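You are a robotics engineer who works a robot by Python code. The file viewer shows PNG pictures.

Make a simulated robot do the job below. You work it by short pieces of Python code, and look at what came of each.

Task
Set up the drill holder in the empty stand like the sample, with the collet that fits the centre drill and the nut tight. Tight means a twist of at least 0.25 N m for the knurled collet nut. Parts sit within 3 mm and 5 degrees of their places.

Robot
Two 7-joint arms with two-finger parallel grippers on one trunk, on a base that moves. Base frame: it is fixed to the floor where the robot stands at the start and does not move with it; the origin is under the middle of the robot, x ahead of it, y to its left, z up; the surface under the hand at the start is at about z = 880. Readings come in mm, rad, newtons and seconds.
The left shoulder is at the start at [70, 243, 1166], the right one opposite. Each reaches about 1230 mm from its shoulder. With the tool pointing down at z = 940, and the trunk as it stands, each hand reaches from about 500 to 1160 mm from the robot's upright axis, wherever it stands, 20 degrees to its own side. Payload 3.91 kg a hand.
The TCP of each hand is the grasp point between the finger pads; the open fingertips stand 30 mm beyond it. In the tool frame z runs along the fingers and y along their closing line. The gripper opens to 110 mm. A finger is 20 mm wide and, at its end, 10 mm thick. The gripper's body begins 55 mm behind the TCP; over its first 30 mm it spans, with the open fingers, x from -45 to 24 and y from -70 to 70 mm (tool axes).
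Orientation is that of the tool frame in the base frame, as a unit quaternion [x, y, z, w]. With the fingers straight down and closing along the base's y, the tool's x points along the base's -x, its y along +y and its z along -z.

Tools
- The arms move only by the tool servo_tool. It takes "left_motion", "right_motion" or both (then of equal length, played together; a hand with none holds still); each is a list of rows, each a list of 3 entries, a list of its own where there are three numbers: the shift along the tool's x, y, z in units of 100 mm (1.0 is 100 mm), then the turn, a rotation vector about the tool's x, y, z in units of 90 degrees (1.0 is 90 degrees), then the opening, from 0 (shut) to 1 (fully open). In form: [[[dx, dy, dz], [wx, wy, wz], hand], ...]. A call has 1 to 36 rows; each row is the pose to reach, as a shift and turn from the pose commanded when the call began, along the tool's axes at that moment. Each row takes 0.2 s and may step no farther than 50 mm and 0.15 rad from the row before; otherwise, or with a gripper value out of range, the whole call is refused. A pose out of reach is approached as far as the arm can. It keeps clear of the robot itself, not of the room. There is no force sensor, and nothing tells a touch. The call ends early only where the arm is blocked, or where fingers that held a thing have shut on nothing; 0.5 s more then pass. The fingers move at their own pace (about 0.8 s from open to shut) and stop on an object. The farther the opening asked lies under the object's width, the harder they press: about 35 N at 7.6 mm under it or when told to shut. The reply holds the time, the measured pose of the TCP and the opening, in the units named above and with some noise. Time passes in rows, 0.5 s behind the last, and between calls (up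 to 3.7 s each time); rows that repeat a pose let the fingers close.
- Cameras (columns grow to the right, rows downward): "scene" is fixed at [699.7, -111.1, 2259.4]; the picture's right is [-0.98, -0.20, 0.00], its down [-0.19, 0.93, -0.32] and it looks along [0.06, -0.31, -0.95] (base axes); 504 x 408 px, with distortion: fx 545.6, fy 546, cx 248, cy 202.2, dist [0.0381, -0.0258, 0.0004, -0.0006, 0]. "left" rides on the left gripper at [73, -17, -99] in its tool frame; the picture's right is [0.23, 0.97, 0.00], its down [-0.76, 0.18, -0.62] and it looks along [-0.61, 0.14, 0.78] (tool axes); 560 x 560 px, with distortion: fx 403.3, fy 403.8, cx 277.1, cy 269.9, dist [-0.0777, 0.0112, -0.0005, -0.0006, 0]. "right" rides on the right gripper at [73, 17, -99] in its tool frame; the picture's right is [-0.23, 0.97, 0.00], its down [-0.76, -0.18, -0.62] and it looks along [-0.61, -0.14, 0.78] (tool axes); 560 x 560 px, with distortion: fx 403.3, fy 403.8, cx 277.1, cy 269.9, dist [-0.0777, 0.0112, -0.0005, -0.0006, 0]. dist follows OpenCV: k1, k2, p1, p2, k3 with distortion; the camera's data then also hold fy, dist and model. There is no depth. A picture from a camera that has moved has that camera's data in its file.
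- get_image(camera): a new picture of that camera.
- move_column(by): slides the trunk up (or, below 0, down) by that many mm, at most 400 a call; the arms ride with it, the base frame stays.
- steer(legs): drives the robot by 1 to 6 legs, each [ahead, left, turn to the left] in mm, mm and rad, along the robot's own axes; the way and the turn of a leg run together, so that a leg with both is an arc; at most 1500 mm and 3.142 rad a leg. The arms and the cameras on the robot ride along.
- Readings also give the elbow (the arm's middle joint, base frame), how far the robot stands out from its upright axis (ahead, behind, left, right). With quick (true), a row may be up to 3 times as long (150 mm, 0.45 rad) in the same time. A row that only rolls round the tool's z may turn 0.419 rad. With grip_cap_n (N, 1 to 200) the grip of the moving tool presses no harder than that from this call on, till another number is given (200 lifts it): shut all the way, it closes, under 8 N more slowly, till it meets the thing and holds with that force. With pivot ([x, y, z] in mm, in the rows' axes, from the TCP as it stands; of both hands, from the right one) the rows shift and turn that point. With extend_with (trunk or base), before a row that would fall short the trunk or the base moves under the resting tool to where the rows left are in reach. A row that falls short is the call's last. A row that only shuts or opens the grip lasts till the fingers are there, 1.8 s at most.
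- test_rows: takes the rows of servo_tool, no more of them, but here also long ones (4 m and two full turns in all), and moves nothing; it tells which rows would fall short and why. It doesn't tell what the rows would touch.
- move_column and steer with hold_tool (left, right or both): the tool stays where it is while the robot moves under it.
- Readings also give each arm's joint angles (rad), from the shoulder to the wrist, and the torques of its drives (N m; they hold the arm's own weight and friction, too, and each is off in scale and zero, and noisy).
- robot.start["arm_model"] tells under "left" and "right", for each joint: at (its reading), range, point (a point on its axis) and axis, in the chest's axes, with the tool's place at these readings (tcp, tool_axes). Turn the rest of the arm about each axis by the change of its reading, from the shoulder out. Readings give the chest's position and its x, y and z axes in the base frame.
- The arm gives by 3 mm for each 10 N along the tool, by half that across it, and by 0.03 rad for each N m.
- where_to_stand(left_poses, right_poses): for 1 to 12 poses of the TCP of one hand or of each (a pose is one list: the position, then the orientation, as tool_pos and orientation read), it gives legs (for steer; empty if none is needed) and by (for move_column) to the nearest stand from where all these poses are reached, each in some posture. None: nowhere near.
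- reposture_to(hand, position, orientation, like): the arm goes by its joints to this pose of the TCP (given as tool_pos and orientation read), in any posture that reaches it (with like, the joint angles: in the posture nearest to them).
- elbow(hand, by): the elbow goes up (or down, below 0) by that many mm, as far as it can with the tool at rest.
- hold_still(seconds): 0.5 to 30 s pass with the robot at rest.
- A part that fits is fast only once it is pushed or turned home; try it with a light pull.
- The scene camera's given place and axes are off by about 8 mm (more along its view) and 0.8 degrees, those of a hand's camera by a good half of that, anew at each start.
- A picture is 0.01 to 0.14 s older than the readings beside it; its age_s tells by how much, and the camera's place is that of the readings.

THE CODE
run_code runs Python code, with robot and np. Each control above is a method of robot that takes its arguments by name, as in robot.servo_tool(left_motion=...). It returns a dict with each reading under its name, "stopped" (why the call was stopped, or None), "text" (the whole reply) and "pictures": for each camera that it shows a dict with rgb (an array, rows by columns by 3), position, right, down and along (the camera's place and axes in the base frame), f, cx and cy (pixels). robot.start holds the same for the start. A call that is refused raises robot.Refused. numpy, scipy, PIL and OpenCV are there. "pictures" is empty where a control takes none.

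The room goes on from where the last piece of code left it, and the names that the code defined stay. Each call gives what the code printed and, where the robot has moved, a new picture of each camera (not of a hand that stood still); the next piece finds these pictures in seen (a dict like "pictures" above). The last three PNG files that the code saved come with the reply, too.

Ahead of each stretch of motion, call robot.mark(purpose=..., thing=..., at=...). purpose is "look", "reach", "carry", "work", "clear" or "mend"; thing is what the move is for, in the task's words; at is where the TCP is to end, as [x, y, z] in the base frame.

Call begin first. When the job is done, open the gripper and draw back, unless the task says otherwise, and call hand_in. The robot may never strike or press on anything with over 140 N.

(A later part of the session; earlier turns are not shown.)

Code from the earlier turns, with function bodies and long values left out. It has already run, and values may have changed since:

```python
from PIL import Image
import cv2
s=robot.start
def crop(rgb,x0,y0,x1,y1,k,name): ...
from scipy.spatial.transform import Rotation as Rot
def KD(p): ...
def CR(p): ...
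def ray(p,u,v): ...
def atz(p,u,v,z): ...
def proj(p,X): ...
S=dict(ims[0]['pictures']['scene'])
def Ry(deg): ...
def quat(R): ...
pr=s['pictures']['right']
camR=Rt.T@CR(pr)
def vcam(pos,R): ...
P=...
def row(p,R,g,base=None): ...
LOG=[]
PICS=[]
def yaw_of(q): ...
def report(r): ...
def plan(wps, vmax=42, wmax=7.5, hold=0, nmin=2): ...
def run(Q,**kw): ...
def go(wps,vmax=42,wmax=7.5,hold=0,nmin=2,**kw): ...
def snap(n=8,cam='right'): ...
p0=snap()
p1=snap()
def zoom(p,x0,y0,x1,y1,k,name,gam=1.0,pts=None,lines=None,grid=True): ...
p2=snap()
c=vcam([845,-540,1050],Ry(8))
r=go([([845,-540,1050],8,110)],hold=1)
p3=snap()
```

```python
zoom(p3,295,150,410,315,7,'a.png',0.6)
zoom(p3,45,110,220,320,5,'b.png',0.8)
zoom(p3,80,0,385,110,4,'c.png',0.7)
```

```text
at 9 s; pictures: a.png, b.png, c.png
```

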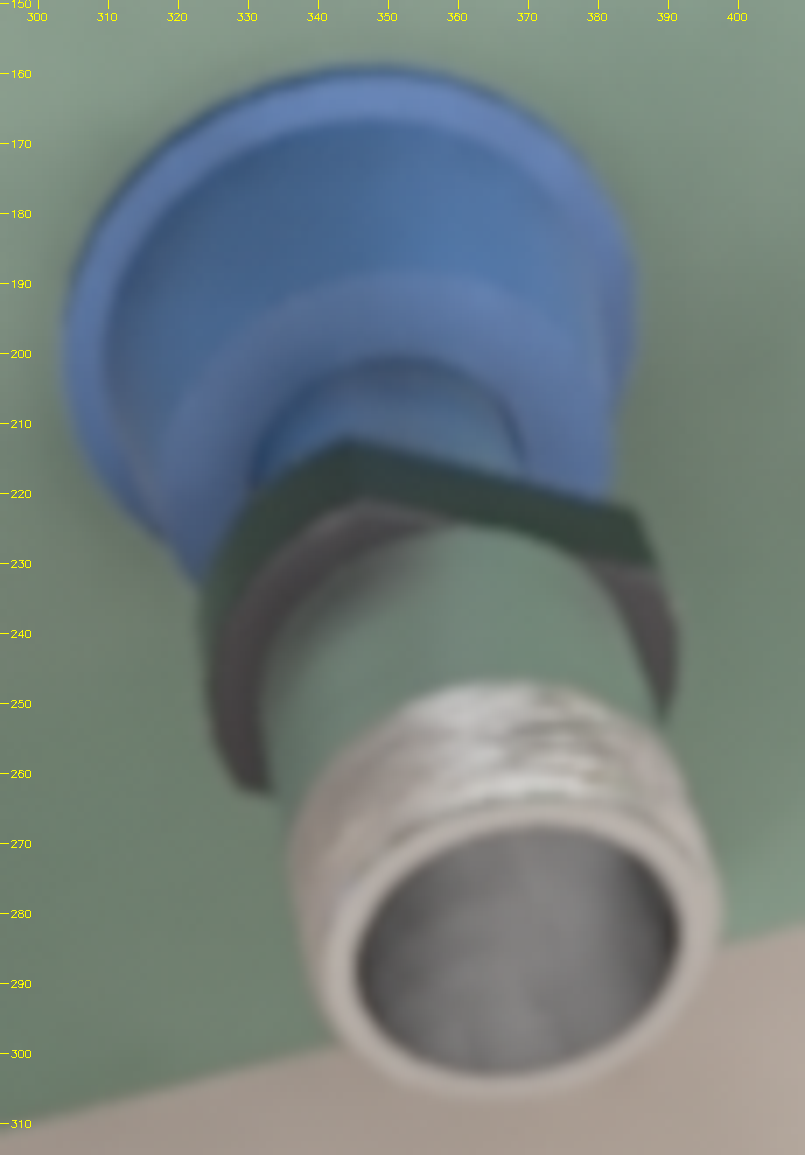

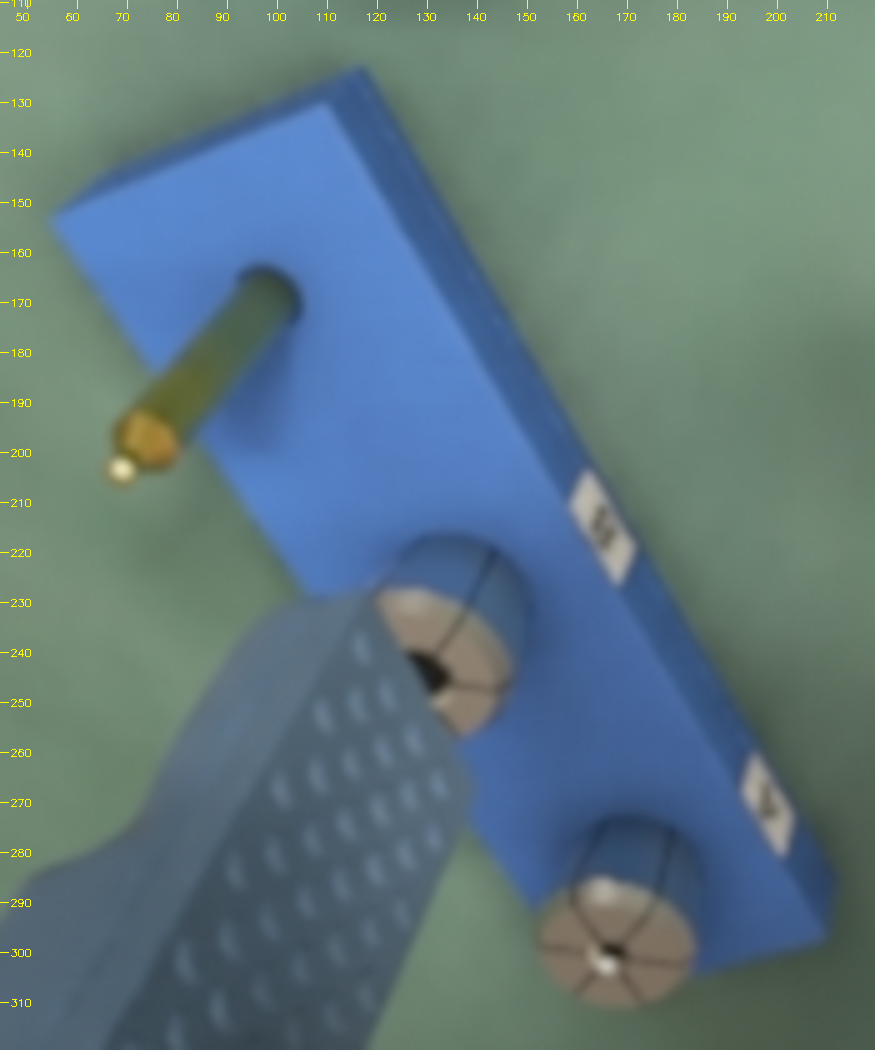

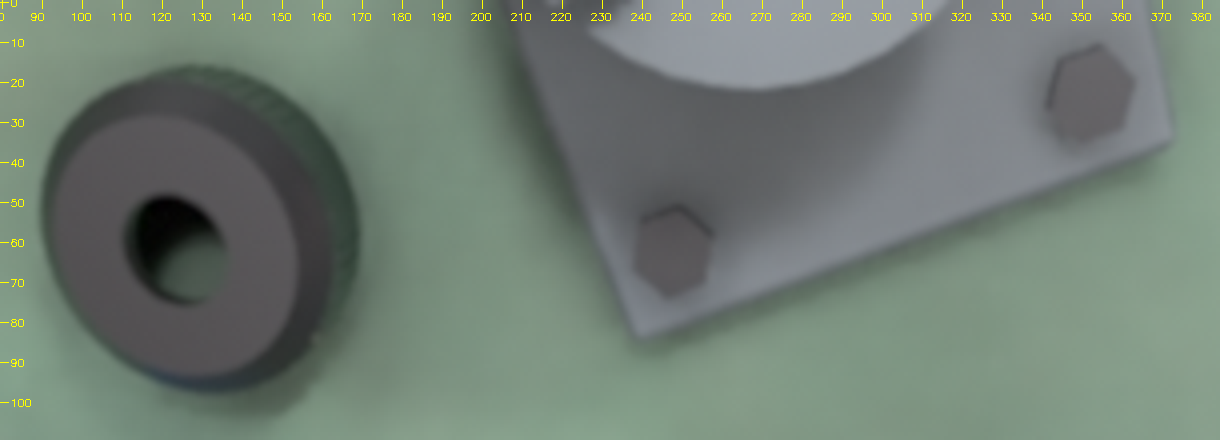

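```python
np.set_printoptions(precision=3,suppress=True,linewidth=160)
for (c,r),p in zip(LOG,PICS[1:]):
    print(r['pictures'].keys(), [ (k,v['position']) for k,v in r['pictures'].items()], p['position'])
print(seen['right']['position'])
for p in PICS:
    Rc=p['cmd']['R']; Rm=Rot.from_quat(p['tq']).as_matrix()
    print('cmd',Rc.T@(p['position']-p['cmd']['p']),'meas',Rm.T@(p['position']-p['tp']),'rot cmd',np.degrees(Rot.from_matrix(Rc.T@CR(p)@camR.T).as_rotvec()),'rot meas',np.degrees(Rot.from_matrix(Rm.T@CR(p)@camR.T).as_rotvec()))
```

```text
dict_keys([]) [] [ 557.6 -739.8 1199.7]
dict_keys([]) [] [ 649.3 -546.3 1149.7]
dict_keys([]) [] [ 772.1 -531.1 1149.5]
[ 772.1 -531.1 1149.5]
cmd [ 72.3  18.1 -98.4] meas [ 72.497  18.297 -98.219] rot cmd [-0.115  0.115 -0.   ] rot meas [-0. -0.  0.]
cmd [ 74.321  18.794 -99.7  ] meas [ 73.502  16.646 -98.6  ] rot cmd [-0.022  0.29  -0.081] rot meas [-0.022  0.29  -0.011]
cmd [ 74.218  20.246 -99.7  ] meas [ 74.485  17.659 -98.909] rot cmd [0.036 0.173 0.29 ] rot meas [-0.188  0.049 -0.01 ]
cmd [ 70.952  18.959 -99.5  ] meas [ 72.065  16.976 -95.916] rot cmd [-0.415  0.466  0.214] rot meas [-0.162  0.139  0.01 ]
at 9 s; pictures: none, as the robot has not moved
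```

```python
for i in range(3):
    g=robot.get_image(camera='right'); q=g['pictures']['right']; print(q['position'],q['along'],q['age_s'],q.keys())
    g=robot.get_image(camera='left'); q=g['pictures']['left']; print(q['position'],q['along'])
print(s['pictures']['left']['position'],s['pictures']['left']['along'])
print([x for x in dir(robot) if not x.startswith('_')])
for c,r in LOG: print(r['left_tool_pos'],r['chest position'],r['chest axes'],r['left_joint angles'])
```

```text
[ 772.1 -531.1 1149.5] [ 0.615 -0.054 -0.787] 0.032 dict_keys(['position', 'right', 'down', 'along', 'f', 'cx', 'cy', 'fy', 'dist', 'model', 'age_s', 'rgb'])
[ 563.1  -93.2 1334.3] [ 0.604  0.144 -0.784]
[ 772.1 -531.1 1149.5] [ 0.615 -0.054 -0.787] 0.032 dict_keys(['position', 'right', 'down', 'along', 'f', 'cx', 'cy', 'fy', 'dist', 'model', 'age_s', 'rgb'])
[ 563.1  -93.2 1334.3] [ 0.604  0.144 -0.784]
[ 772.1 -531.1 1149.5] [ 0.615 -0.054 -0.787] 0.032 dict_keys(['position', 'right', 'down', 'along', 'f', 'cx', 'cy', 'fy', 'dist', 'model', 'age_s', 'rgb'])
[ 563.1  -93.2 1334.3] [ 0.604  0.144 -0.784]
[ 562.8  -92.6 1333.7] [ 0.607  0.142 -0.782]
['Refused', 'start']
[637.0, -75.9, 1235.2] [12.7, -2.9, 1162.8] [[0.9999, 0.0001, -0.0106], [0.0, 1.0, 0.0019], [0.0106, -0.0019, 0.9999]] [1.758, 0.358, -1.262, 1.838, -1.299, 1.878, -1.592]
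[637.2, -74.8, 1235.3] [12.1, -1.1, 1164.2] [[0.9999, 0.0001, -0.0106], [-0.0001, 1.0, 0.0006], [0.0106, -0.0006, 0.9999]] [1.758, 0.356, -1.264, 1.838, -1.302, 1.876, -1.592]
[637.2, -74.8, 1235.3] [12.6, -1.2, 1164.2] [[0.9999, 0.0001, -0.011], [-0.0001, 1.0, 0.0007], [0.011, -0.0007, 0.9999]] [1.758, 0.356, -1.264, 1.84, -1.302, 1.878, -1.59]
at 9 s; pictures: none, as the robot has not moved
```

```python
def tri(obs):
    A=np.zeros((3,3));b=np.zeros(3)
    for p,uv in obs:
        d=ray(p,*uv); M=np.eye(3)-np.outer(d,d); A+=M; b+=M@p['position']
    X=np.linalg.solve(A,b); return X,[ (proj(p,X)[0]-uv).round(1) for p,uv in obs]
for n,a,b in [('rackA',(194.7,277),(110.2,129.8)),('rackB',(149.3,292.5),(54.8,153)),('rackAb',(197.3,265.7),(117.3,122.3)),('tip',(172,345.5),(69,203.3)),('nut',(209.8,239.4),(123.3,61.8)),('plFL',(402,208),(373,35.3)),('col',(208.5,358),(128,246))]:
    X,e=tri([(p2,a),(p3,b)]); print(n,X,e,proj(S,X))
Tc=dict(pr); Tc['position']=np.array([73,17,-99.]); Tc['right'],Tc['down'],Tc['along']=camR.T
fp=proj(Tc,[[x,y,30] for y in(-55,55) for x in (10,-10)]); print(fp)
a=zoom(p2,60,210,160,300,6,None,0.7,pts=fp); b=zoom(p2,410,140,510,230,6,None,0.7,pts=fp)
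c=zoom(p0,60,210,160,300,6,None,0.7,pts=fp); d=zoom(p0,410,140,510,230,6,None,0.7,pts=fp)
Image.fromarray(np.vstack([np.hstack([a,b]),np.hstack([c,d])])).save('a.png')
zoom(p1,400,90,560,350,4,'b.png',0.7)
```

```text
rackA [ 847.478 -644.579  894.604] [array([ 0.1, -0.1]), array([-0.1,  0. ])] [[233.997 168.959]]
rackB [ 858.231 -687.573  894.776] [array([ 0.3, -0.2]), array([-0.4,  0.2])] [[233.424 153.793]]
rackAb [ 847.604 -644.884  879.278] [array([ 0.1, -0. ]), array([-0.1,  0. ])] [[234.113 170.968]]
tip [ 871.283 -660.781  945.554] [array([ 0.4, -0.2]), array([-0.5,  0.2])] [[225.912 154.295]]
nut [ 807.906 -620.665  902.652] [array([-0.,  0.]), array([ 0.1, -0. ])] [[246.594 178.779]]
plFL [ 810.124 -477.298  888.433] [array([-0.7,  0.1]), array([ 0.9, -0.2])] [[234.678 231.016]]
col [ 920.998 -648.733  919.064] [array([0., 0.]), array([ 0., -0.])] [[207.067 158.919]]
[[128.269 216.544]
 [150.185 258.137]
 [429.466 152.994]
 [429.755 203.853]]
at 9 s; pictures: a.png, b.png
```

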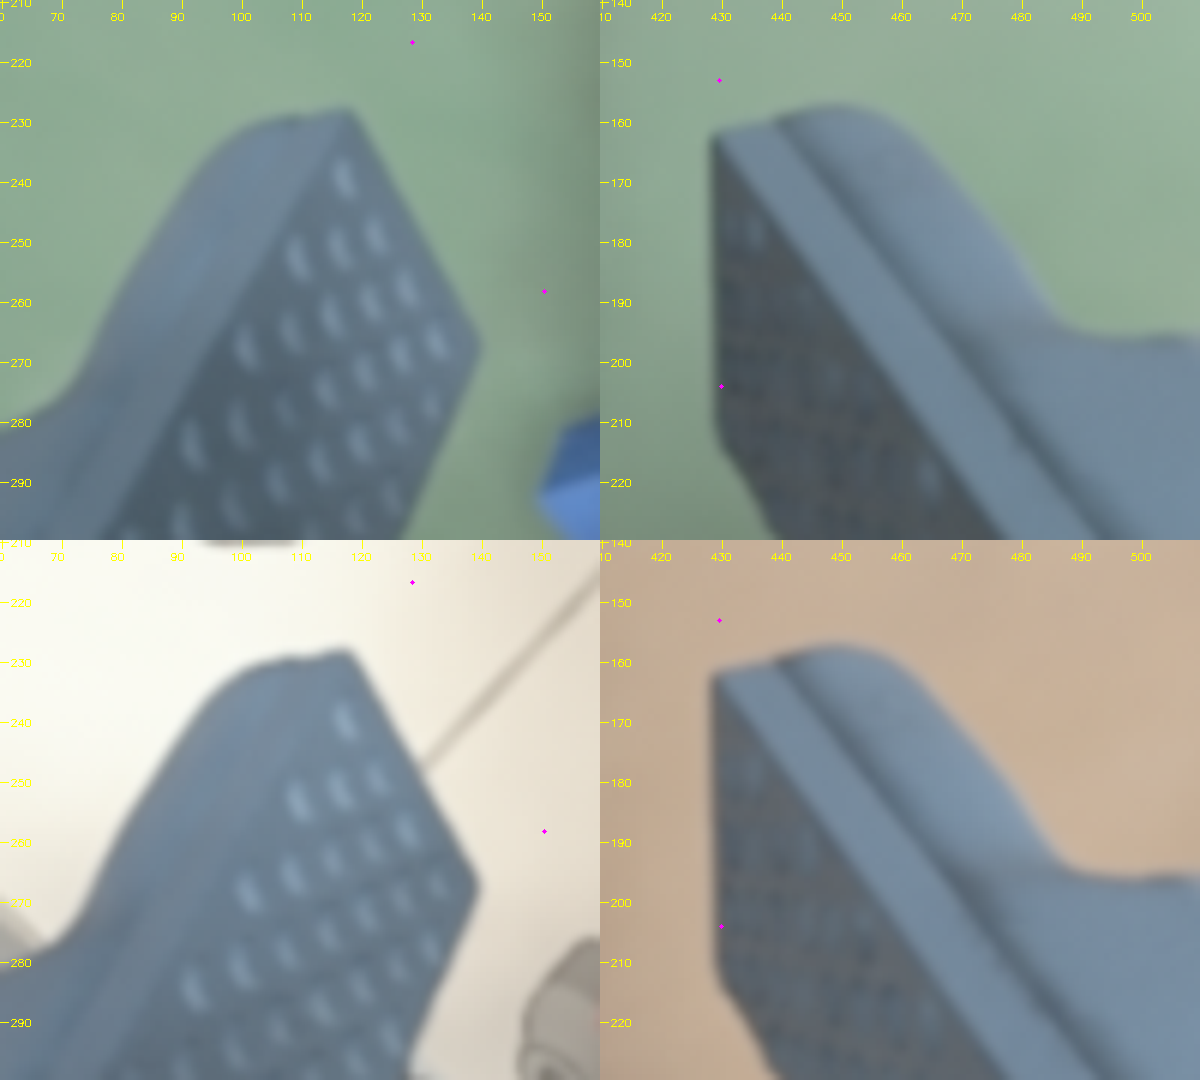

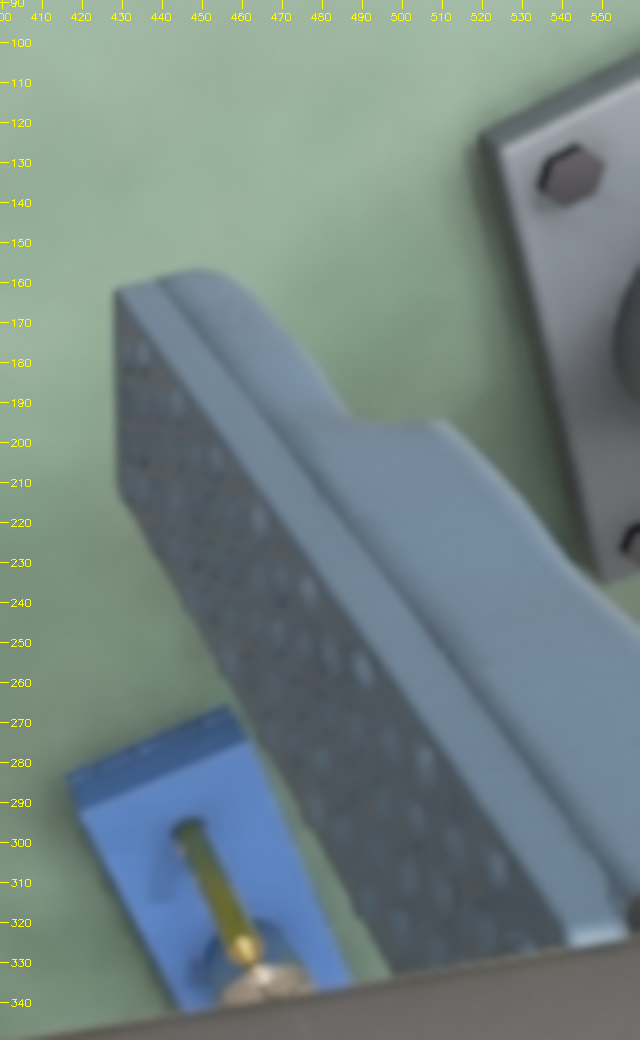

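```python
from scipy.optimize import least_squares
from scipy.ndimage import map_coordinates, gaussian_filter1d
V={};PRI={}
def par(n,v,sig=None):
    V[n]=float(v); PRI[n]=(float(v),sig if sig else 100.)
def pars(d,sig=None):
    for k,v in d.items(): par(k,v,sig)
# nominal mount
al=np.array([-0.607,-0.141,0.782]); al/=np.linalg.norm(al); ri=np.array([al[1],-al[0],0.]); ri/=np.linalg.norm(ri); dn=np.cross(al,ri)
MR=np.array([ri,dn,al]).T; MT=np.array([73,17,-99.]); print(MR)
for a in 'xyz': par('mt'+a,0,3.5); par('mr'+a,0,0.4); par('St'+a,0,8); par('Sr'+a,0,0.7)
par('fs',1,0.003)
def v3(V,n): return np.array([V[n+'x'],V[n+'y'],V[n+'z']])
def rv(w): return cv2.Rodrigues(np.radians(np.array(w,float)))[0]
def ortho(C):
    u,_,vt=np.linalg.svd(C); return u@vt
IM={'S':S}
def addpic(k):
    p=PICS[k]; IM[k]=p
    Rt=ortho(CR(p))@MR.T; p['Rt']=Rt; p['pt']=p['position']-Rt@MT
    for a in 'xyz': par(f'p{k}t'+a,0,0.7); par(f'p{k}r'+a,0,0.12)
for k in (1,2,3): addpic(k)
def toolpose(V,k):
    p=IM[k]; return p['pt']+v3(V,f'p{k}t'), rv(v3(V,f'p{k}r'))@p['Rt']
def campose(V,k):
    if k=='S': return S['position']+v3(V,'St'), rv(v3(V,'Sr'))@ortho(CR(S))
    mt=MT+v3(V,'mt'); mr=rv(v3(V,'mr'))@MR
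    if isinstance(k,str): return mt,mr      # 'T<n>' : tool frame
    t,R=toolpose(V,k); return t+R@mt,R@mr
def pic_of(k): return IM[k] if k in IM else PICS[int(k[1:])]
class Cam:
    def __init__(s_,V,k):
        s_.o,s_.R=campose(V,k); p=pic_of(k); fs=1 if k=='S' else V['fs']
        s_.f=np.array([p['f'],p['fy']])*fs; s_.c=np.array([p['cx'],p['cy']]); s_.D=p['dist']
    def dis(s_,x):
        k1,k2,p1_,p2_,k3=s_.D; r2=(x**2).sum(1); a,b=x[:,0],x[:,1]; m=1+k1*r2+k2*r2*r2
        return np.c_[a*m+2*p1_*a*b+p2_*(r2+2*a*a), b*m+p1_*(r2+2*b*b)+2*p2_*a*b]
    def proj(s_,X):
        c=(np.atleast_2d(X)-s_.o)@s_.R; return s_.dis(c[:,:2]/c[:,2:])*s_.f+s_.c
    def rays(s_,uv):
        xd=(np.atleast_2d(uv)-s_.c)/s_.f; x=xd.copy()
        for i in range(7): x=x+(xd-s_.dis(x))
        return np.c_[x,np.ones(len(x))]@s_.R.T
    def atz(s_,uv,z):
        d=s_.rays(uv); return s_.o+d*((z-s_.o[2])/d[:,2:])
OBS={}
def circ(c,t): return np.c_[c[0]+c[3]*np.cos(t),c[1]+c[3]*np.sin(t),np.full(len(t),c[2])]
def resid1(V,o,cam):
    kind,k,f,uv,sig=o; g=f(V)
    if kind=='pt': return (cam.proj(np.array(g,float))[0]-uv)
    if kind=='circ':
        X=cam.atz(uv,g[2]); t=np.arctan2(X[:,1]-g[1],X[:,0]-g[0])
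        a=cam.proj(circ(g,t)); b=cam.proj(circ(g,t+1e-3))-a; b/=np.linalg.norm(b,axis=1)[:,None]
        return (uv-a)[:,0]*b[:,1]-(uv-a)[:,1]*b[:,0]
    if kind=='line':
        n=np.cross(np.array(g[0])-cam.o,np.array(g[1])-cam.o); nc=n@cam.R
        return cam.rays(uv)@n/np.hypot(nc[0],nc[1])*cam.f[0]
    if kind=='cyl':  # g=(A,B,r)
        A_,B_,r_=np.array(g[0]),np.array(g[1]),g[2]; d=cam.rays(uv); n=np.cross(d,B_-A_); n/=np.linalg.norm(n,axis=1)[:,None]
        return (np.abs(n@(A_-cam.o))-r_)*cam.f[0]/(((A_+B_)/2-cam.o)@cam.R[:,2])
def solve(free=None,obs=None,verbose=True):
    names=list(free or V); ob=[OBS[n] for n in (obs or OBS)]
    m=np.array([PRI[n][0] for n in names]); sg=np.array([PRI[n][1] for n in names]); ks={o[1] for o in ob}
    def F(x):
        W=dict(V); W.update(zip(names,x)); cams={k:Cam(W,k) for k in ks}
        return np.concatenate([resid1(W,o,cams[o[1]])/o[4] for o in ob]+[(x-m)/sg])
    r=least_squares(F,np.array([V[n] for n in names]),method='lm',max_nfev=8*len(names)+20)
    V.update(zip(names,r.x)); global SD
    SD=dict(zip(names,np.sqrt(np.diag(np.linalg.inv(r.jac.T@r.jac)))))
    if verbose:
        print('cost',r.cost); print({n:round(float(np.sqrt(np.mean(resid1(V,OBS[n],Cam(V,OBS[n][1]))**2))),2) for n in (obs or OBS)})
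def show(*pre):
    print('  '.join(f"{n}={V[n]:.2f}({SD.get(n,0):.2f})" for n in V if any(n.startswith(p) for p in pre)))
def edges(k,pts,tan,w=2.5,thr=1.0):
    rgb=pic_of(k)['rgb']; n=np.c_[tan[:,1],-tan[:,0]]; n/=np.linalg.norm(n,axis=1)[:,None]; tn=np.c_[-n[:,1],n[:,0]]
    ss=np.arange(-w-1.5,w+1.51,0.125); out=[]
    for p,nn,tt in zip(pts,n,tn):
        if not(3<p[0]<rgb.shape[1]-4 and 3<p[1]<rgb.shape[0]-4): continue
        pr_=0
        for o in(-0.7,0,0.7):
            q=p+o*tt+ss[:,None]*nn; pr_=pr_+np.array([map_coordinates(rgb[...,c],[q[:,1],q[:,0]],order=1) for c in range(3)])/3
        g=np.linalg.norm(gaussian_filter1d(pr_,5,axis=1,order=1,mode='nearest'),axis=0)*8
        g2=g[12:-12]; i=np.argmax(g2)
        if 0<i<len(g2)-1 and g2[i]>thr: out.append(p+ss[12+i]*nn)
    return np.array(out).reshape(-1,2)
def sigma(n,base): return base*np.sqrt(max(n,4)/4)
def ocirc(name,k,f,arcs=((0,360),),w=2.5,sig=0.3):
    # arcs in degrees; 0 = the side toward the camera, positive counter-clockwise from above
    cam=Cam(V,k); g=f(V); t0=np.arctan2(cam.o[1]-g[1],cam.o[0]-g[0])
    t=t0+np.radians(np.concatenate([np.arange(a,b,6) for a,b in arcs]))
    a=cam.proj(circ(g,t)); uv=edges(k,a,cam.proj(circ(g,t+1e-3))-a,w)
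    if len(uv)>2: OBS[f'{name}@{k}']=['circ',k,f,uv,sigma(len(uv),sig)]
def oline(name,k,f,rng=(0.1,0.9),w=2.5,sig=0.3):
    cam=Cam(V,k); g=np.array(f(V),float); t=np.linspace(*rng,16)[:,None]
    a=cam.proj(g[0]+t*(g[1]-g[0])); uv=edges(k,a,cam.proj(g[0]+(t+1e-3)*(g[1]-g[0]))-a,w)
    if len(uv)>2: OBS[f'{name}@{k}']=['line',k,f,uv,sigma(len(uv)*2,sig)]
def opt(name,k,f,uv,sig=0.5): OBS[f'{name}@{k}']=['pt',k,f,np.array(uv,float),sig]
def prune(th=0.8):
    for n,o in list(OBS.items()):
        if o[0]!='pt':
            e=resid1(V,o,Cam(V,o[1])); m=np.abs(e-np.median(e))<th
            if m.sum()>2: o[3]=o[3][m]
def view(k,box,z,name,gam=0.7,extra=(),pts=True,only=None):
    cam=Cam(V,k); L=[];Pn=[]
    for n,o in OBS.items():
        if o[1]!=k or (only and not n.startswith(only)): continue
        g=o[2](V)
        if o[0]=='circ': L.append(cam.proj(circ(g,np.linspace(0,6.284,80)))); Pn+=list(o[3])
        elif o[0]=='line': g=np.array(g); L.append(cam.proj(g[0]+np.linspace(0,1,10)[:,None]*(g[1]-g[0]))); Pn+=list(o[3])
        elif o[0]=='cyl': Pn+=list(o[3])
        else: q=cam.proj(np.array(g,float))[0]; L+= [np.array([q-[1,0],q+[1,0]]),np.array([q-[0,1],q+[0,1]])]; Pn.append(o[3])
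    for g in extra:
        L.append(cam.proj(circ(g,np.linspace(0,6.284,80))) if np.ndim(g)==1 else cam.proj(np.array(g,float)))
    return zoom(pic_of(k),*box,z,name,gam,pts=Pn if pts else None,lines=L)
def loc(V,n,a,b,z):
    t=np.radians(V[n+'a']); return np.array([V[n+'x']+a*np.cos(t)-b*np.sin(t),V[n+'y']+a*np.sin(t)+b*np.cos(t),z])
# fingers
par('fw',10,0.5);par('fz',30,1.0);par('fy',55,0.2)
for n,sx,sy,uv in [('fLn',1,-1,(118.3,227.3)),('fLf',-1,-1,(140.2,266.8)),('fRn',1,1,(428.0,161.6)),('fRf',-1,1,(428.9,212.3))]:
    opt(n,'T2',lambda V,sx=sx,sy=sy:[sx*V['fw'],sy*V['fy'],V['fz']],uv,0.5)
# rack
pars(dict(rkx=922,rky=-649,rka=14,rkl=72,rkw=22,rkz=894.5)); par('tz',880,3)
rk=lambda a,b,top=True:(lambda V:loc(V,'rk',a*V['rkl'],b*V['rkw'],V['rkz'] if top else V['tz']))
opt('rkA',2,rk(-1,1),(194.7,277));opt('rkA',3,rk(-1,1),(110.2,129.8))
opt('rkB',2,rk(-1,-1),(149.3,292.5));opt('rkB',3,rk(-1,-1),(54.8,153));opt('rkB',1,rk(-1,-1),(419,292.5),0.8)
opt('rkAb',2,rk(-1,1,0),(197.3,265.7));opt('rkAb',3,rk(-1,1,0),(117.3,122.3));opt('rkAb',1,rk(-1,1,0),(457.3,265.3),0.8)
opt('rkBb',2,rk(-1,-1,0),(153.3,281));opt('rkBb',1,rk(-1,-1,0),(415.7,283),0.8)
opt('rkC',3,rk(1,1),(210,297.3),0.7)
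pars(dict(dtx=871.3,dty=-660.8,dtz=945.5))
opt('tip',2,lambda V:v3(V,'dt'),(172,345.5));opt('tip',3,lambda V:v3(V,'dt'),(69,203.3))
# stand
pars(dict(stx=763,sty=-533,sta=14,stl=60,stw=42,stpz=888,stbl=50,stbw=32,stbz=892,stz=935,str=13,stR=31))
pl=lambda a,b:(lambda V:loc(V,'st',a*V['stl'],b*V['stw'],V['stpz']))
bo=lambda a,b:(lambda V:loc(V,'st',a*V['stbl'],b*V['stbw'],V['stbz']))
opt('plFL',2,pl(1,1),(402,208),0.8);opt('plFL',3,pl(1,1),(373,35.3),0.8);opt('plBL',3,pl(1,-1),(238.8,84.6),0.8)
opt('plFR',2,pl(-1,1),(356.8,40),0.8);opt('plBR',2,pl(-1,-1),(227.4,95.6),0.8)
opt('boFR',2,bo(-1,1),(345.9,66.7));opt('boBR',2,bo(-1,-1),(248.5,108));opt('boBR',1,bo(-1,-1),(543.3,133.8));opt('boBL',3,bo(1,-1),(247.8,62.6));opt('boFL',3,bo(1,1),(352.7,23))
solve(); show('m','f','rk','tz','dt','st','p')
print(Cam(V,2).atz([(307.6,198),(353.8,195),(332,176.5),(329,218),(335,146.5),(329,244.5)],935))
print(Cam(V,3).atz([(268,21.5)],935))
```

```text
[[-0.226 -0.762 -0.607]
 [ 0.974 -0.177 -0.141]
 [ 0.    -0.623  0.782]]
cost 7.584062907009231
{'fLn@T2': 0.35, 'fLf@T2': 0.38, 'fRn@T2': 0.29, 'fRf@T2': 0.33, 'rkA@2': 0.09, 'rkA@3': 0.06, 'rkB@2': 0.19, 'rkB@3': 0.18, 'rkB@1': 0.33, 'rkAb@2': 0.2, 'rkAb@3': 0.12, 'rkAb@1': 0.21, 'rkBb@2': 0.12, 'rkBb@1': 0.08, 'rkC@3': 0.1, 'tip@2': 0.11, 'tip@3': 0.09, 'plFL@2': 0.37, 'plFL@3': 0.23, 'plBL@3': 0.16, 'plFR@2': 0.24, 'plBR@2': 0.42, 'boFR@2': 0.18, 'boBR@2': 0.15, 'boBR@1': 0.05, 'boBL@3': 0.01, 'boFL@3': 0.09}
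mtx=-0.96(0.67)  mrx=0.15(0.22)  mty=2.54(0.70)  mry=0.28(0.24)  mtz=4.66(1.12)  mrz=0.11(0.14)  fs=1.00(0.00)  p1tx=-0.04(0.63)  p1rx=-0.01(0.12)  p1ty=-0.01(0.65)  p1ry=0.00(0.11)  p1tz=-0.07(0.66)  p1rz=0.02(0.11)  p2tx=0.50(0.54)  p2rx=0.01(0.11)  p2ty=-0.02(0.53)  p2ry=-0.02(0.11)  p2tz=-0.20(0.57)  p2rz=0.00(0.10)  p3tx=-0.46(0.61)  p3rx=-0.02(0.11)  p3ty=0.03(0.57)  p3ry=0.04(0.12)  p3tz=0.46(0.60)  p3rz=-0.02(0.11)  fw=9.59(0.11)  fz=29.23(0.93)  fy=55.08(0.20)  rkx=924.53(1.57)  rky=-645.74(1.14)  rka=13.95(0.27)  rkl=75.50(0.57)  rkw=22.11(0.19)  rkz=891.15(1.58)  tz=876.43(1.63)  dtx=870.08(1.29)  dty=-658.61(1.15)  dtz=941.38(1.77)  stx=760.87(0.96)  sty=-531.12(0.70)  sta=14.00(0.19)  stl=59.82(0.37)  stw=41.55(0.34)  stpz=885.49(1.94)  stbl=49.29(0.30)  stbw=31.20(0.24)  stbz=891.06(1.86)  stz=935.00(100.00)  str=13.00(100.00)  stR=31.00(100.00)
[[ 764.024 -543.964  935.   ]
 [ 765.864 -517.205  935.   ]
 [ 752.476 -528.962  935.   ]
 [ 779.282 -532.587  935.   ]
 [ 735.211 -526.147  935.   ]
 [ 798.649 -533.955  935.   ]]
[[ 792.114 -534.299  935.   ]]
at 9 s; pictures: none, as the robot has not moved
```

```python
V.update(stz=942.5,str=13,stR=31)
C=lambda n,z,r:(lambda V:(V[n+'x'],V[n+'y'],V[z],V[r]))
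ocirc('stbore',2,C('st','stz','str'),w=3)
ocirc('sttop',2,C('st','stz','stR'),[(-70,35),(140,215)],w=3)
ocirc('sttop',3,C('st','stz','stR'),[(-50,50)],w=4)
ocirc('stbot',2,C('st','stpz','stR'),[(-60,50)],w=3)
# jaws
c2=Cam(V,2);c3=Cam(V,3);c1=Cam(V,1)
pars(dict(jz=951,ji=17.5,jo=27,jl=14))
J=lambda a,b,w,top=True:(lambda V:loc(V,'st',a*V['jl'],b*V[w],V['jz'] if top else V['stz']))
opt('j1',2,J(-1,1,'ji'),(356.4,173.2));opt('j2',2,J(-1,1,'jo'),(373.6,166.8));opt('j3',2,J(1,1,'ji'),(370.4,216.8),0.8);opt('j4',2,J(1,1,'jo'),(387,211.6),0.8)
opt('j5',2,J(-1,-1,'ji'),(294.4,196));opt('j6',2,J(-1,-1,'jo'),(277.6,202));opt('j7',2,J(1,-1,'ji'),(311.4,238.4),0.8);opt('j8',2,J(1,-1,'jo'),(296.4,244),0.8)
opt('j9',2,J(-1,1,'ji',0),(353.8,167.4),0.7);opt('j10',2,J(-1,-1,'ji',0),(293.6,189.6),0.7)
# nut
pars(dict(ntx=806.5,nty=-618.5,ntz=898.5,nth=6.5,ntr=16,ntR=20,ntz2=892))
solve(verbose=False)
ocirc('nthole',2,C('nt','ntz','nth'));ocirc('nthole',3,C('nt','ntz','nth'))
solve(verbose=False)
ocirc('ntbot',2,C('nt','tz','ntR'),[(-75,75)]);ocirc('ntbot',3,C('nt','tz','ntR'),[(-60,60)])
ocirc('nttop',3,C('nt','ntz','ntr'),[(-100,100)],w=2);ocirc('nttop',2,C('nt','ntz','ntr'),[(-40,40)],w=2)
ocirc('ntmid',2,C('nt','ntz2','ntR'),[(-40,40)],w=3)
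solve(); show('m','f','tz','st','j','nt')
view(2,(170,30,410,265),4,'a.png'); view(3,(80,0,385,110),4,'b.png')
c3=Cam(V,3);c2=Cam(V,2)
print('cup',c3.atz([(303.5,200),(385.5,191),(348,158.7)],V['tz']+2),c2.atz([(346,311),(411.5,303),(380,284)],V['tz']+2))
zoom(p2,335,275,425,360,8,'c.png',0.6)
```

```text
cost 48.52363943245285
{'fLn@T2': 0.32, 'fLf@T2': 0.41, 'fRn@T2': 0.24, 'fRf@T2': 0.35, 'rkA@2': 0.16, 'rkA@3': 0.04, 'rkB@2': 0.19, 'rkB@3': 0.09, 'rkB@1': 0.33, 'rkAb@2': 0.13, 'rkAb@3': 0.19, 'rkAb@1': 0.27, 'rkBb@2': 0.11, 'rkBb@1': 0.08, 'rkC@3': 0.06, 'tip@2': 0.04, 'tip@3': 0.03, 'plFL@2': 1.37, 'plFL@3': 0.24, 'plBL@3': 0.41, 'plFR@2': 0.74, 'plBR@2': 1.16, 'boFR@2': 0.12, 'boBR@2': 0.03, 'boBR@1': 0.04, 'boBL@3': 0.12, 'boFL@3': 0.03, 'stbore@2': 0.5, 'sttop@2': 0.73, 'sttop@3': 0.11, 'stbot@2': 0.27, 'j1@2': 0.25, 'j2@2': 0.33, 'j3@2': 0.39, 'j4@2': 0.21, 'j5@2': 0.44, 'j6@2': 0.13, 'j7@2': 0.93, 'j8@2': 1.22, 'j9@2': 1.11, 'j10@2': 1.13, 'nthole@2': 0.32, 'nthole@3': 0.25, 'ntbot@2': 0.11, 'ntbot@3': 0.12, 'nttop@2': 0.12, 'ntmid@2': 0.06}
mtx=-1.35(0.53)  mrx=0.12(0.12)  mty=2.48(0.41)  mry=0.45(0.17)  mtz=4.37(1.09)  mrz=0.12(0.11)  fs=1.00(0.00)  fw=9.57(0.11)  fz=29.17(0.93)  fy=55.09(0.20)  tz=875.69(1.57)  stx=760.41(0.69)  sty=-531.11(0.53)  sta=14.09(0.16)  stl=59.65(0.36)  stw=41.25(0.31)  stpz=887.99(1.68)  stbl=49.27(0.28)  stbw=31.23(0.22)  stbz=891.00(1.63)  stz=945.25(1.36)  str=12.87(0.11)  stR=30.48(0.16)  jz=954.76(1.36)  ji=17.02(0.16)  jo=26.27(0.20)  jl=13.87(0.15)  ntx=806.51(0.88)  nty=-618.60(0.63)  ntz=898.92(1.51)  nth=7.25(0.08)  ntr=16.99(0.19)  ntR=21.17(0.22)  ntz2=893.59(1.50)
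cup [[ 915.169 -522.179  877.686]
 [ 913.236 -461.675  877.686]
 [ 885.85  -489.423  877.686]] [[ 914.323 -520.85   877.686]
 [ 913.164 -461.305  877.686]
 [ 886.205 -490.102  877.686]]
at 9 s; pictures: a.png, b.png, c.png
```

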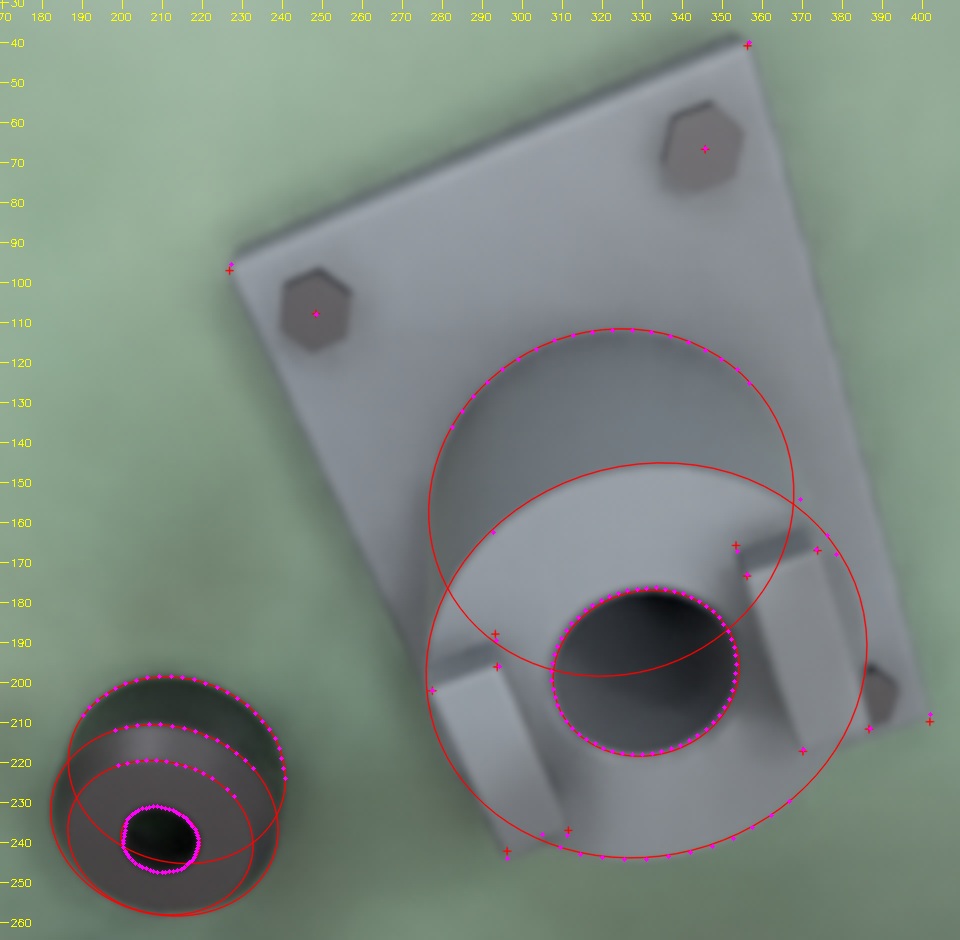

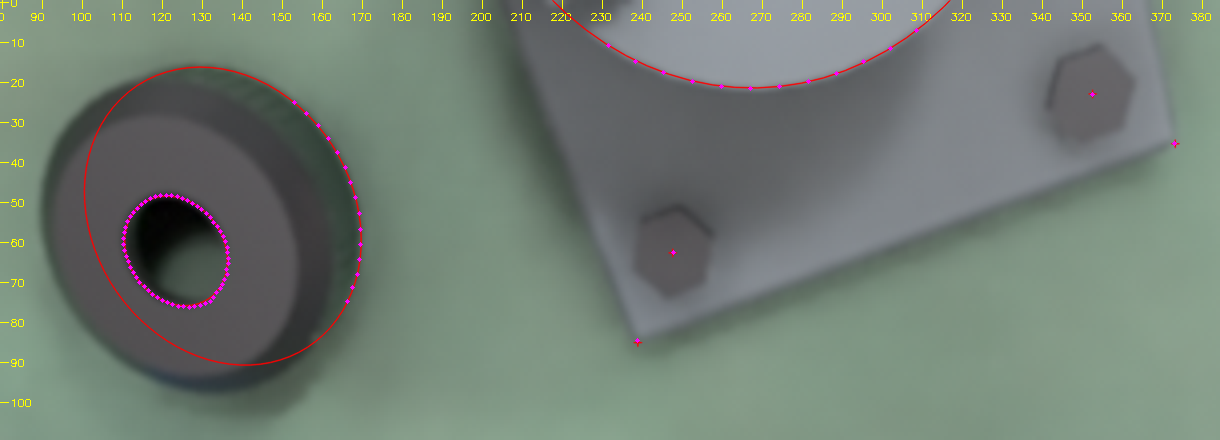

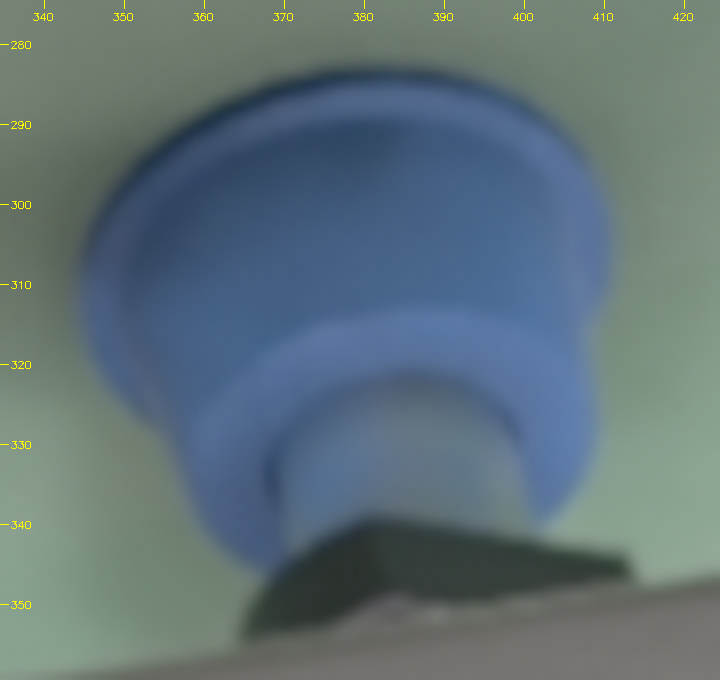

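```python
par('stR0',31)
OBS['stbot@2'][2]=C('st','stpz','stR0')
solve(verbose=False)
edges.__defaults__=(2.5,0.7)
ocirc('sttop',2,C('st','stz','stR'),[(-35,55),(150,200)],w=3)
ocirc('stbore',2,C('st','stz','str'),w=2)
ocirc('nttop',3,C('nt','ntz','ntr'),[(-100,100)],w=2)
# holder
pars(dict(hx=916.5,hy=-491.5,hz=985,hri=11.5,hro=14,hfz=940,hfz0=932,hfr=21,hfw=16,ha=205,cpx=916.5,cpy=-491.5,cpr=30.5,cpz=910,cpr2=22,cpr3=12.5))
ocirc('cup',2,C('cp','tz','cpr'),[(-70,70)],w=3);ocirc('cup',3,C('cp','tz','cpr'),[(-70,70)],w=3)
def mcirc(name,k,f,uv,sig=0.6): OBS[f'{name}@{k}']=['circ',k,f,np.array(uv,float),sig]
mcirc('hin',3,C('h','hz','hri'),[(345.3,288),(392,283),(372,267.3),(366,303.2)])
mcirc('cuptop',3,C('cp','cpz','cpr2'),[(352,188),(317,218),(382.5,215)]);mcirc('cuptop',2,C('cp','cpz','cpr2'),[(387,312.8),(358.5,333),(409.5,328)])
mcirc('cuphole',3,C('cp','cpz','cpr3'),[(352,200),(330,219),(370,215)]);mcirc('cuphole',2,C('cp','cpz','cpr3'),[(386,320.3),(367.3,334),(400,330)])
FL=lambda sa,sb,z:(lambda V:loc(V,'h',sa*V['hfw'],sb*np.sqrt(V['hfr']**2-V['hfw']**2),V[z]))
opt('hf1',3,FL(1,1,'hfz0'),(344,211.7));opt('hf2',3,FL(1,-1,'hfz0'),(385.3,222.2));opt('hf3',3,FL(1,1,'hfz'),(346.8,220.6));opt('hf4',3,FL(1,-1,'hfz'),(388.8,231))
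opt('hf5',3,FL(-1,1,'hfz'),(328.5,262.5),1.0)
opt('hf1',2,FL(1,1,'hfz0'),(380.8,338.8));opt('hf2',2,FL(1,-1,'hfz0'),(412.8,343.6));opt('hf3',2,FL(1,1,'hfz'),(383.2,348.5),0.8)
# scene camera
sp=lambda x,y:(170+(x+.5)/9-.5,140+(y+.5)/9-.5)
opt('htop','S',lambda V:v3(V,'h'),sp(201,610),0.25);opt('nut','S',lambda V:v3(V,'nt'),sp(686,362),0.25);opt('st','S',lambda V:v3(V,'st'),sp(783,621),0.25)
opt('boBL','S',bo(1,-1),sp(607,584),0.3);opt('boBR','S',bo(-1,-1),sp(940,572),0.3);opt('boFL','S',bo(1,1),sp(617,789),0.3);opt('boFR','S',bo(-1,1),sp(954,773),0.3)
solve(verbose=False)
ocirc('hin',3,C('h','hz','hri'),w=2);ocirc('hout',3,C('h','hz','hro'),[(130,230)],w=3)
solve(); show('m','f','tz','st','j','nt','h','cp','S')
view(3,(295,150,410,315),7,'a.png',0.6)
view(2,(170,30,430,365),3,'b.png')
```

```text
cost 85.0674643634946
{'fLn@T2': 0.34, 'fLf@T2': 0.38, 'fRn@T2': 0.27, 'fRf@T2': 0.34, 'rkA@2': 0.21, 'rkA@3': 0.06, 'rkB@2': 0.27, 'rkB@3': 0.13, 'rkB@1': 0.42, 'rkAb@2': 0.03, 'rkAb@3': 0.24, 'rkAb@1': 0.16, 'rkBb@2': 0.06, 'rkBb@1': 0.06, 'rkC@3': 0.1, 'tip@2': 0.13, 'tip@3': 0.1, 'plFL@2': 0.5, 'plFL@3': 0.25, 'plBL@3': 0.18, 'plFR@2': 0.35, 'plBR@2': 0.66, 'boFR@2': 0.19, 'boBR@2': 0.1, 'boBR@1': 0.1, 'boBL@3': 0.02, 'boFL@3': 0.03, 'stbore@2': 0.68, 'sttop@2': 0.42, 'sttop@3': 0.15, 'stbot@2': 0.25, 'j1@2': 0.31, 'j2@2': 0.34, 'j3@2': 0.51, 'j4@2': 0.34, 'j5@2': 0.51, 'j6@2': 0.14, 'j7@2': 0.9, 'j8@2': 1.23, 'j9@2': 0.92, 'j10@2': 1.0, 'nthole@2': 0.33, 'nthole@3': 0.28, 'ntbot@2': 0.08, 'ntbot@3': 0.08, 'nttop@2': 0.14, 'ntmid@2': 0.06, 'nttop@3': 0.14, 'cup@2': 1.0, 'cup@3': 0.84, 'hin@3': 0.08, 'cuptop@3': 0.38, 'cuptop@2': 0.79, 'cuphole@3': 0.43, 'cuphole@2': 0.44, 'hf1@3': 0.16, 'hf2@3': 0.02, 'hf3@3': 0.23, 'hf4@3': 0.07, 'hf5@3': 0.2, 'hf1@2': 0.03, 'hf2@2': 0.12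, 'hf3@2': 0.24, 'htop@S': 0.07, 'nut@S': 0.16, 'st@S': 0.0, 'boBL@S': 0.05, 'boBR@S': 0.2, 'boFL@S': 0.08, 'boFR@S': 0.07, 'hout@3': 0.05}
mtx=-1.05(0.49)  mrx=0.16(0.11)  Stx=1.30(6.49)  Srx=0.07(0.25)  mty=2.57(0.38)  mry=0.31(0.16)  Sty=-1.15(6.11)  Sry=0.12(0.27)  mtz=4.69(1.08)  mrz=0.12(0.10)  Stz=2.58(5.78)  Srz=-0.20(0.23)  fs=1.00(0.00)  fw=9.58(0.11)  fz=29.27(0.92)  fy=55.08(0.20)  tz=876.41(1.50)  stx=760.82(0.66)  sty=-531.17(0.51)  sta=14.01(0.16)  stl=59.67(0.32)  stw=41.49(0.30)  stpz=886.16(1.65)  stbl=49.13(0.23)  stbw=31.21(0.19)  stbz=890.73(1.54)  stz=945.40(1.31)  str=12.88(0.10)  stR=30.28(0.14)  jz=954.54(1.31)  ji=17.04(0.15)  jo=26.31(0.19)  jl=13.95(0.14)  ntx=806.57(0.81)  nty=-618.43(0.58)  ntz=899.89(1.42)  nth=7.23(0.07)  ntr=17.14(0.11)  ntR=21.01(0.19)  ntz2=894.18(1.44)  stR0=29.83(0.23)  hx=916.77(1.17)  hy=-492.35(0.65)  hz=978.37(1.41)  hri=12.69(0.12)  hro=12.73(0.19)  hfz=941.38(1.53)  hfz0=931.18(1.52)  hfr=20.94(0.24)  hfw=15.91(0.28)  ha=159.22(0.53)  cpx=917.44(1.19)  cpy=-492.32(0.71)  cpr=29.80(0.33)  cpz=905.76(1.55)  cpr2=22.44(0.23)  cpr3=13.92(0.22)
at 9 s; pictures: a.png, b.png
```

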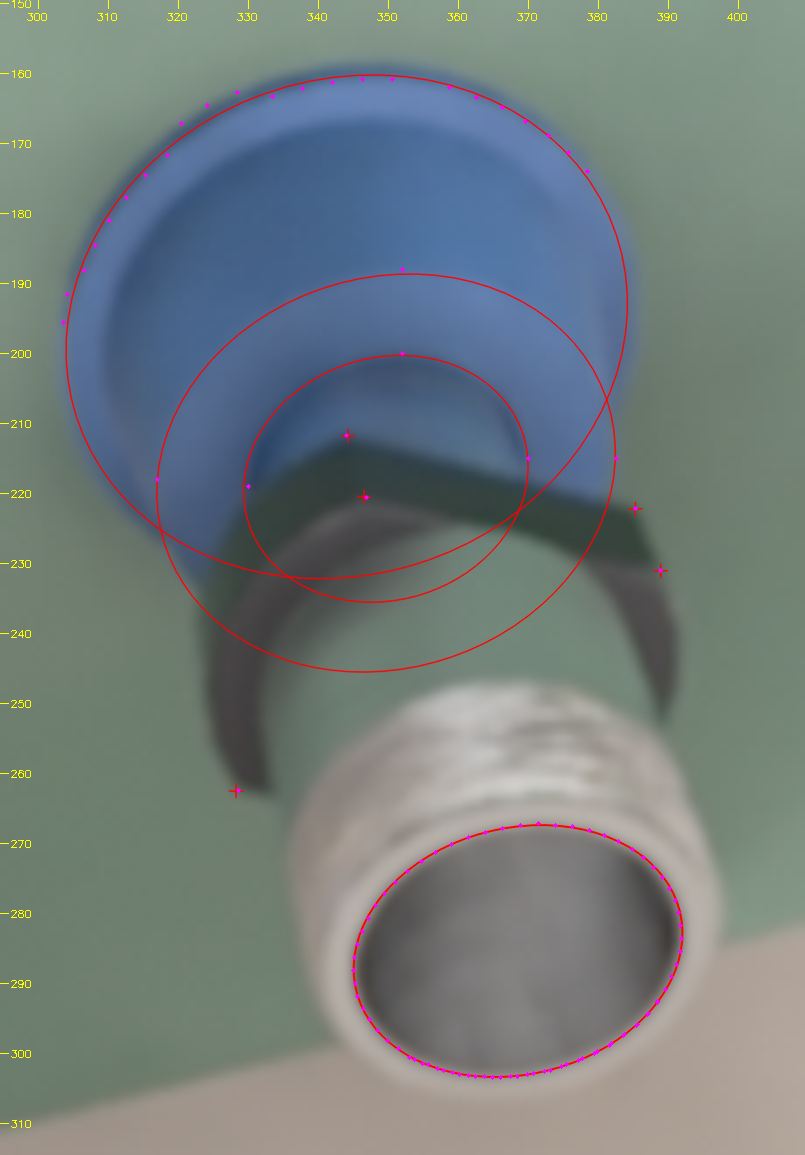

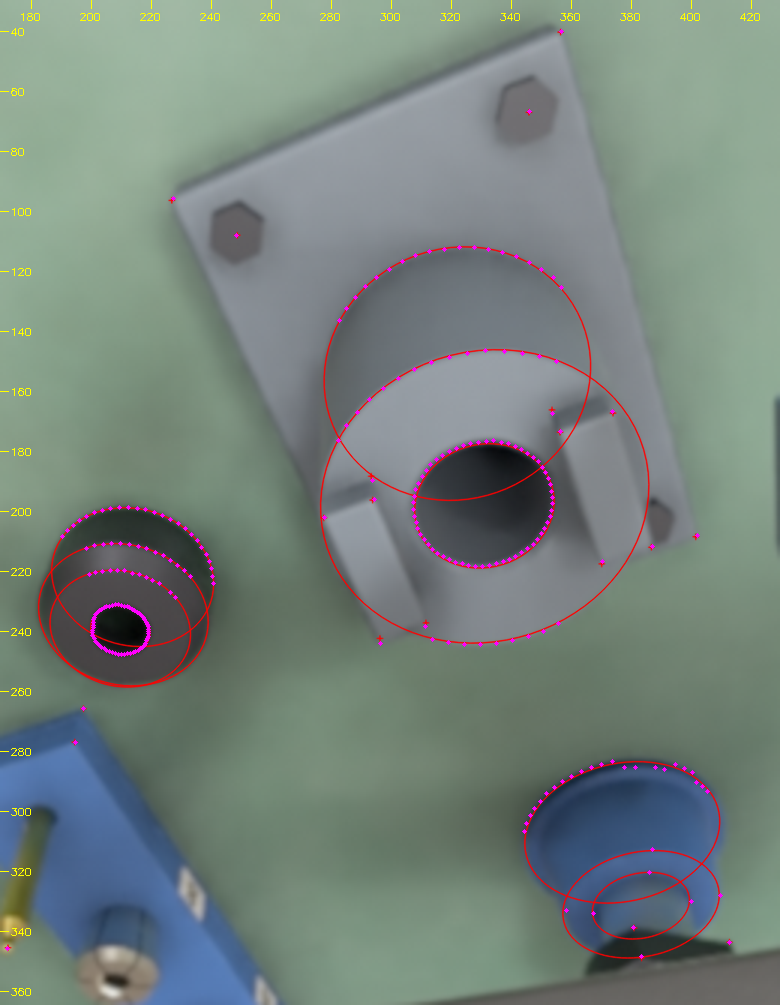

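```python
del OBS['hout@3']
par('stz1',944); OBS['stbore@2'][2]=C('st','stz1','str')
for k in (2,3): OBS[f'cup@{k}'][4]*=3
solve(verbose=False); show('st','j','h','tz')
def perr(k):
    t,R=toolpose(V,k); c=IM[k]['cmd']; print(k,'actual-cmd',t-c['p'],np.degrees(Rot.from_matrix(R@c['R'].T).as_rotvec()),'reading-cmd',IM[k]['tp']-c['p'])
    return t-c['p']
for k in (1,2,3): perr(k)
robot.mark(purpose='reach',thing='drill holder',at=[917,-492,980])
r=go([([917,-494.5,1025],69.2,60)],hold=1)
p4=snap(); addpic(4); perr(4)
H=lambda z,r_:(V['hx'],V['hy'],z,r_)
view(4,(0,0,560,420),2,'a.png',extra=[H(V['hz'],V['hri']),H(V['hfz'],V['hfr'])]); print(r['right_elbow'])
```

```text
tz=876.51(1.50)  stx=760.75(0.66)  sty=-531.25(0.51)  sta=14.03(0.16)  stl=59.66(0.32)  stw=41.43(0.30)  stpz=886.32(1.66)  stbl=49.14(0.23)  stbw=31.18(0.19)  stbz=891.01(1.54)  stz=946.06(1.32)  str=12.90(0.10)  stR=30.29(0.14)  jz=954.59(1.32)  ji=17.01(0.15)  jo=26.28(0.19)  jl=13.99(0.14)  stR0=29.80(0.23)  hx=916.89(1.20)  hy=-492.33(0.66)  hz=978.29(1.44)  hri=12.70(0.12)  hro=14.00(100.00)  hfz=941.20(1.58)  hfz0=930.94(1.57)  hfr=20.93(0.25)  hfw=15.88(0.29)  ha=159.26(0.53)  stz1=944.42(1.33)
1 actual-cmd [-1.47   1.913  0.4  ] [-0.046  0.2    0.06 ] reading-cmd [-0.6  2.3  1.1]
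2 actual-cmd [-1.151  2.396  0.439] [-0.068  0.027 -0.336] reading-cmd [-0.2  1.8  0.7]
3 actual-cmd [0.435 2.483 0.344] [ 0.224  0.483 -0.267] reading-cmd [0.2 2.2 3.1]
t 12.0 stopped None pos [916.9, -493.0, 1026.2] cmd [ 917.  -494.5 1025. ] rpy [ 0.413 -0.006 69.129] w 58.8
  q [2.075, -0.164, 2.325, 1.304, 0.86, 1.161, 1.145] tau [57.85, -3.95, -15.43, -10.64, 0.14, 0.15, -0.55]
pic 4 [ 875.1 -553.9 1124.1] [0. 0. 0.]
4 actual-cmd [-0.766  3.087 -0.008] [ 0.169  0.404 -0.016] reading-cmd [-0.1  1.5  1.2]
[551.5, -180.2, 1403.2]
at 12 s; pictures: scene, right, a.png
```

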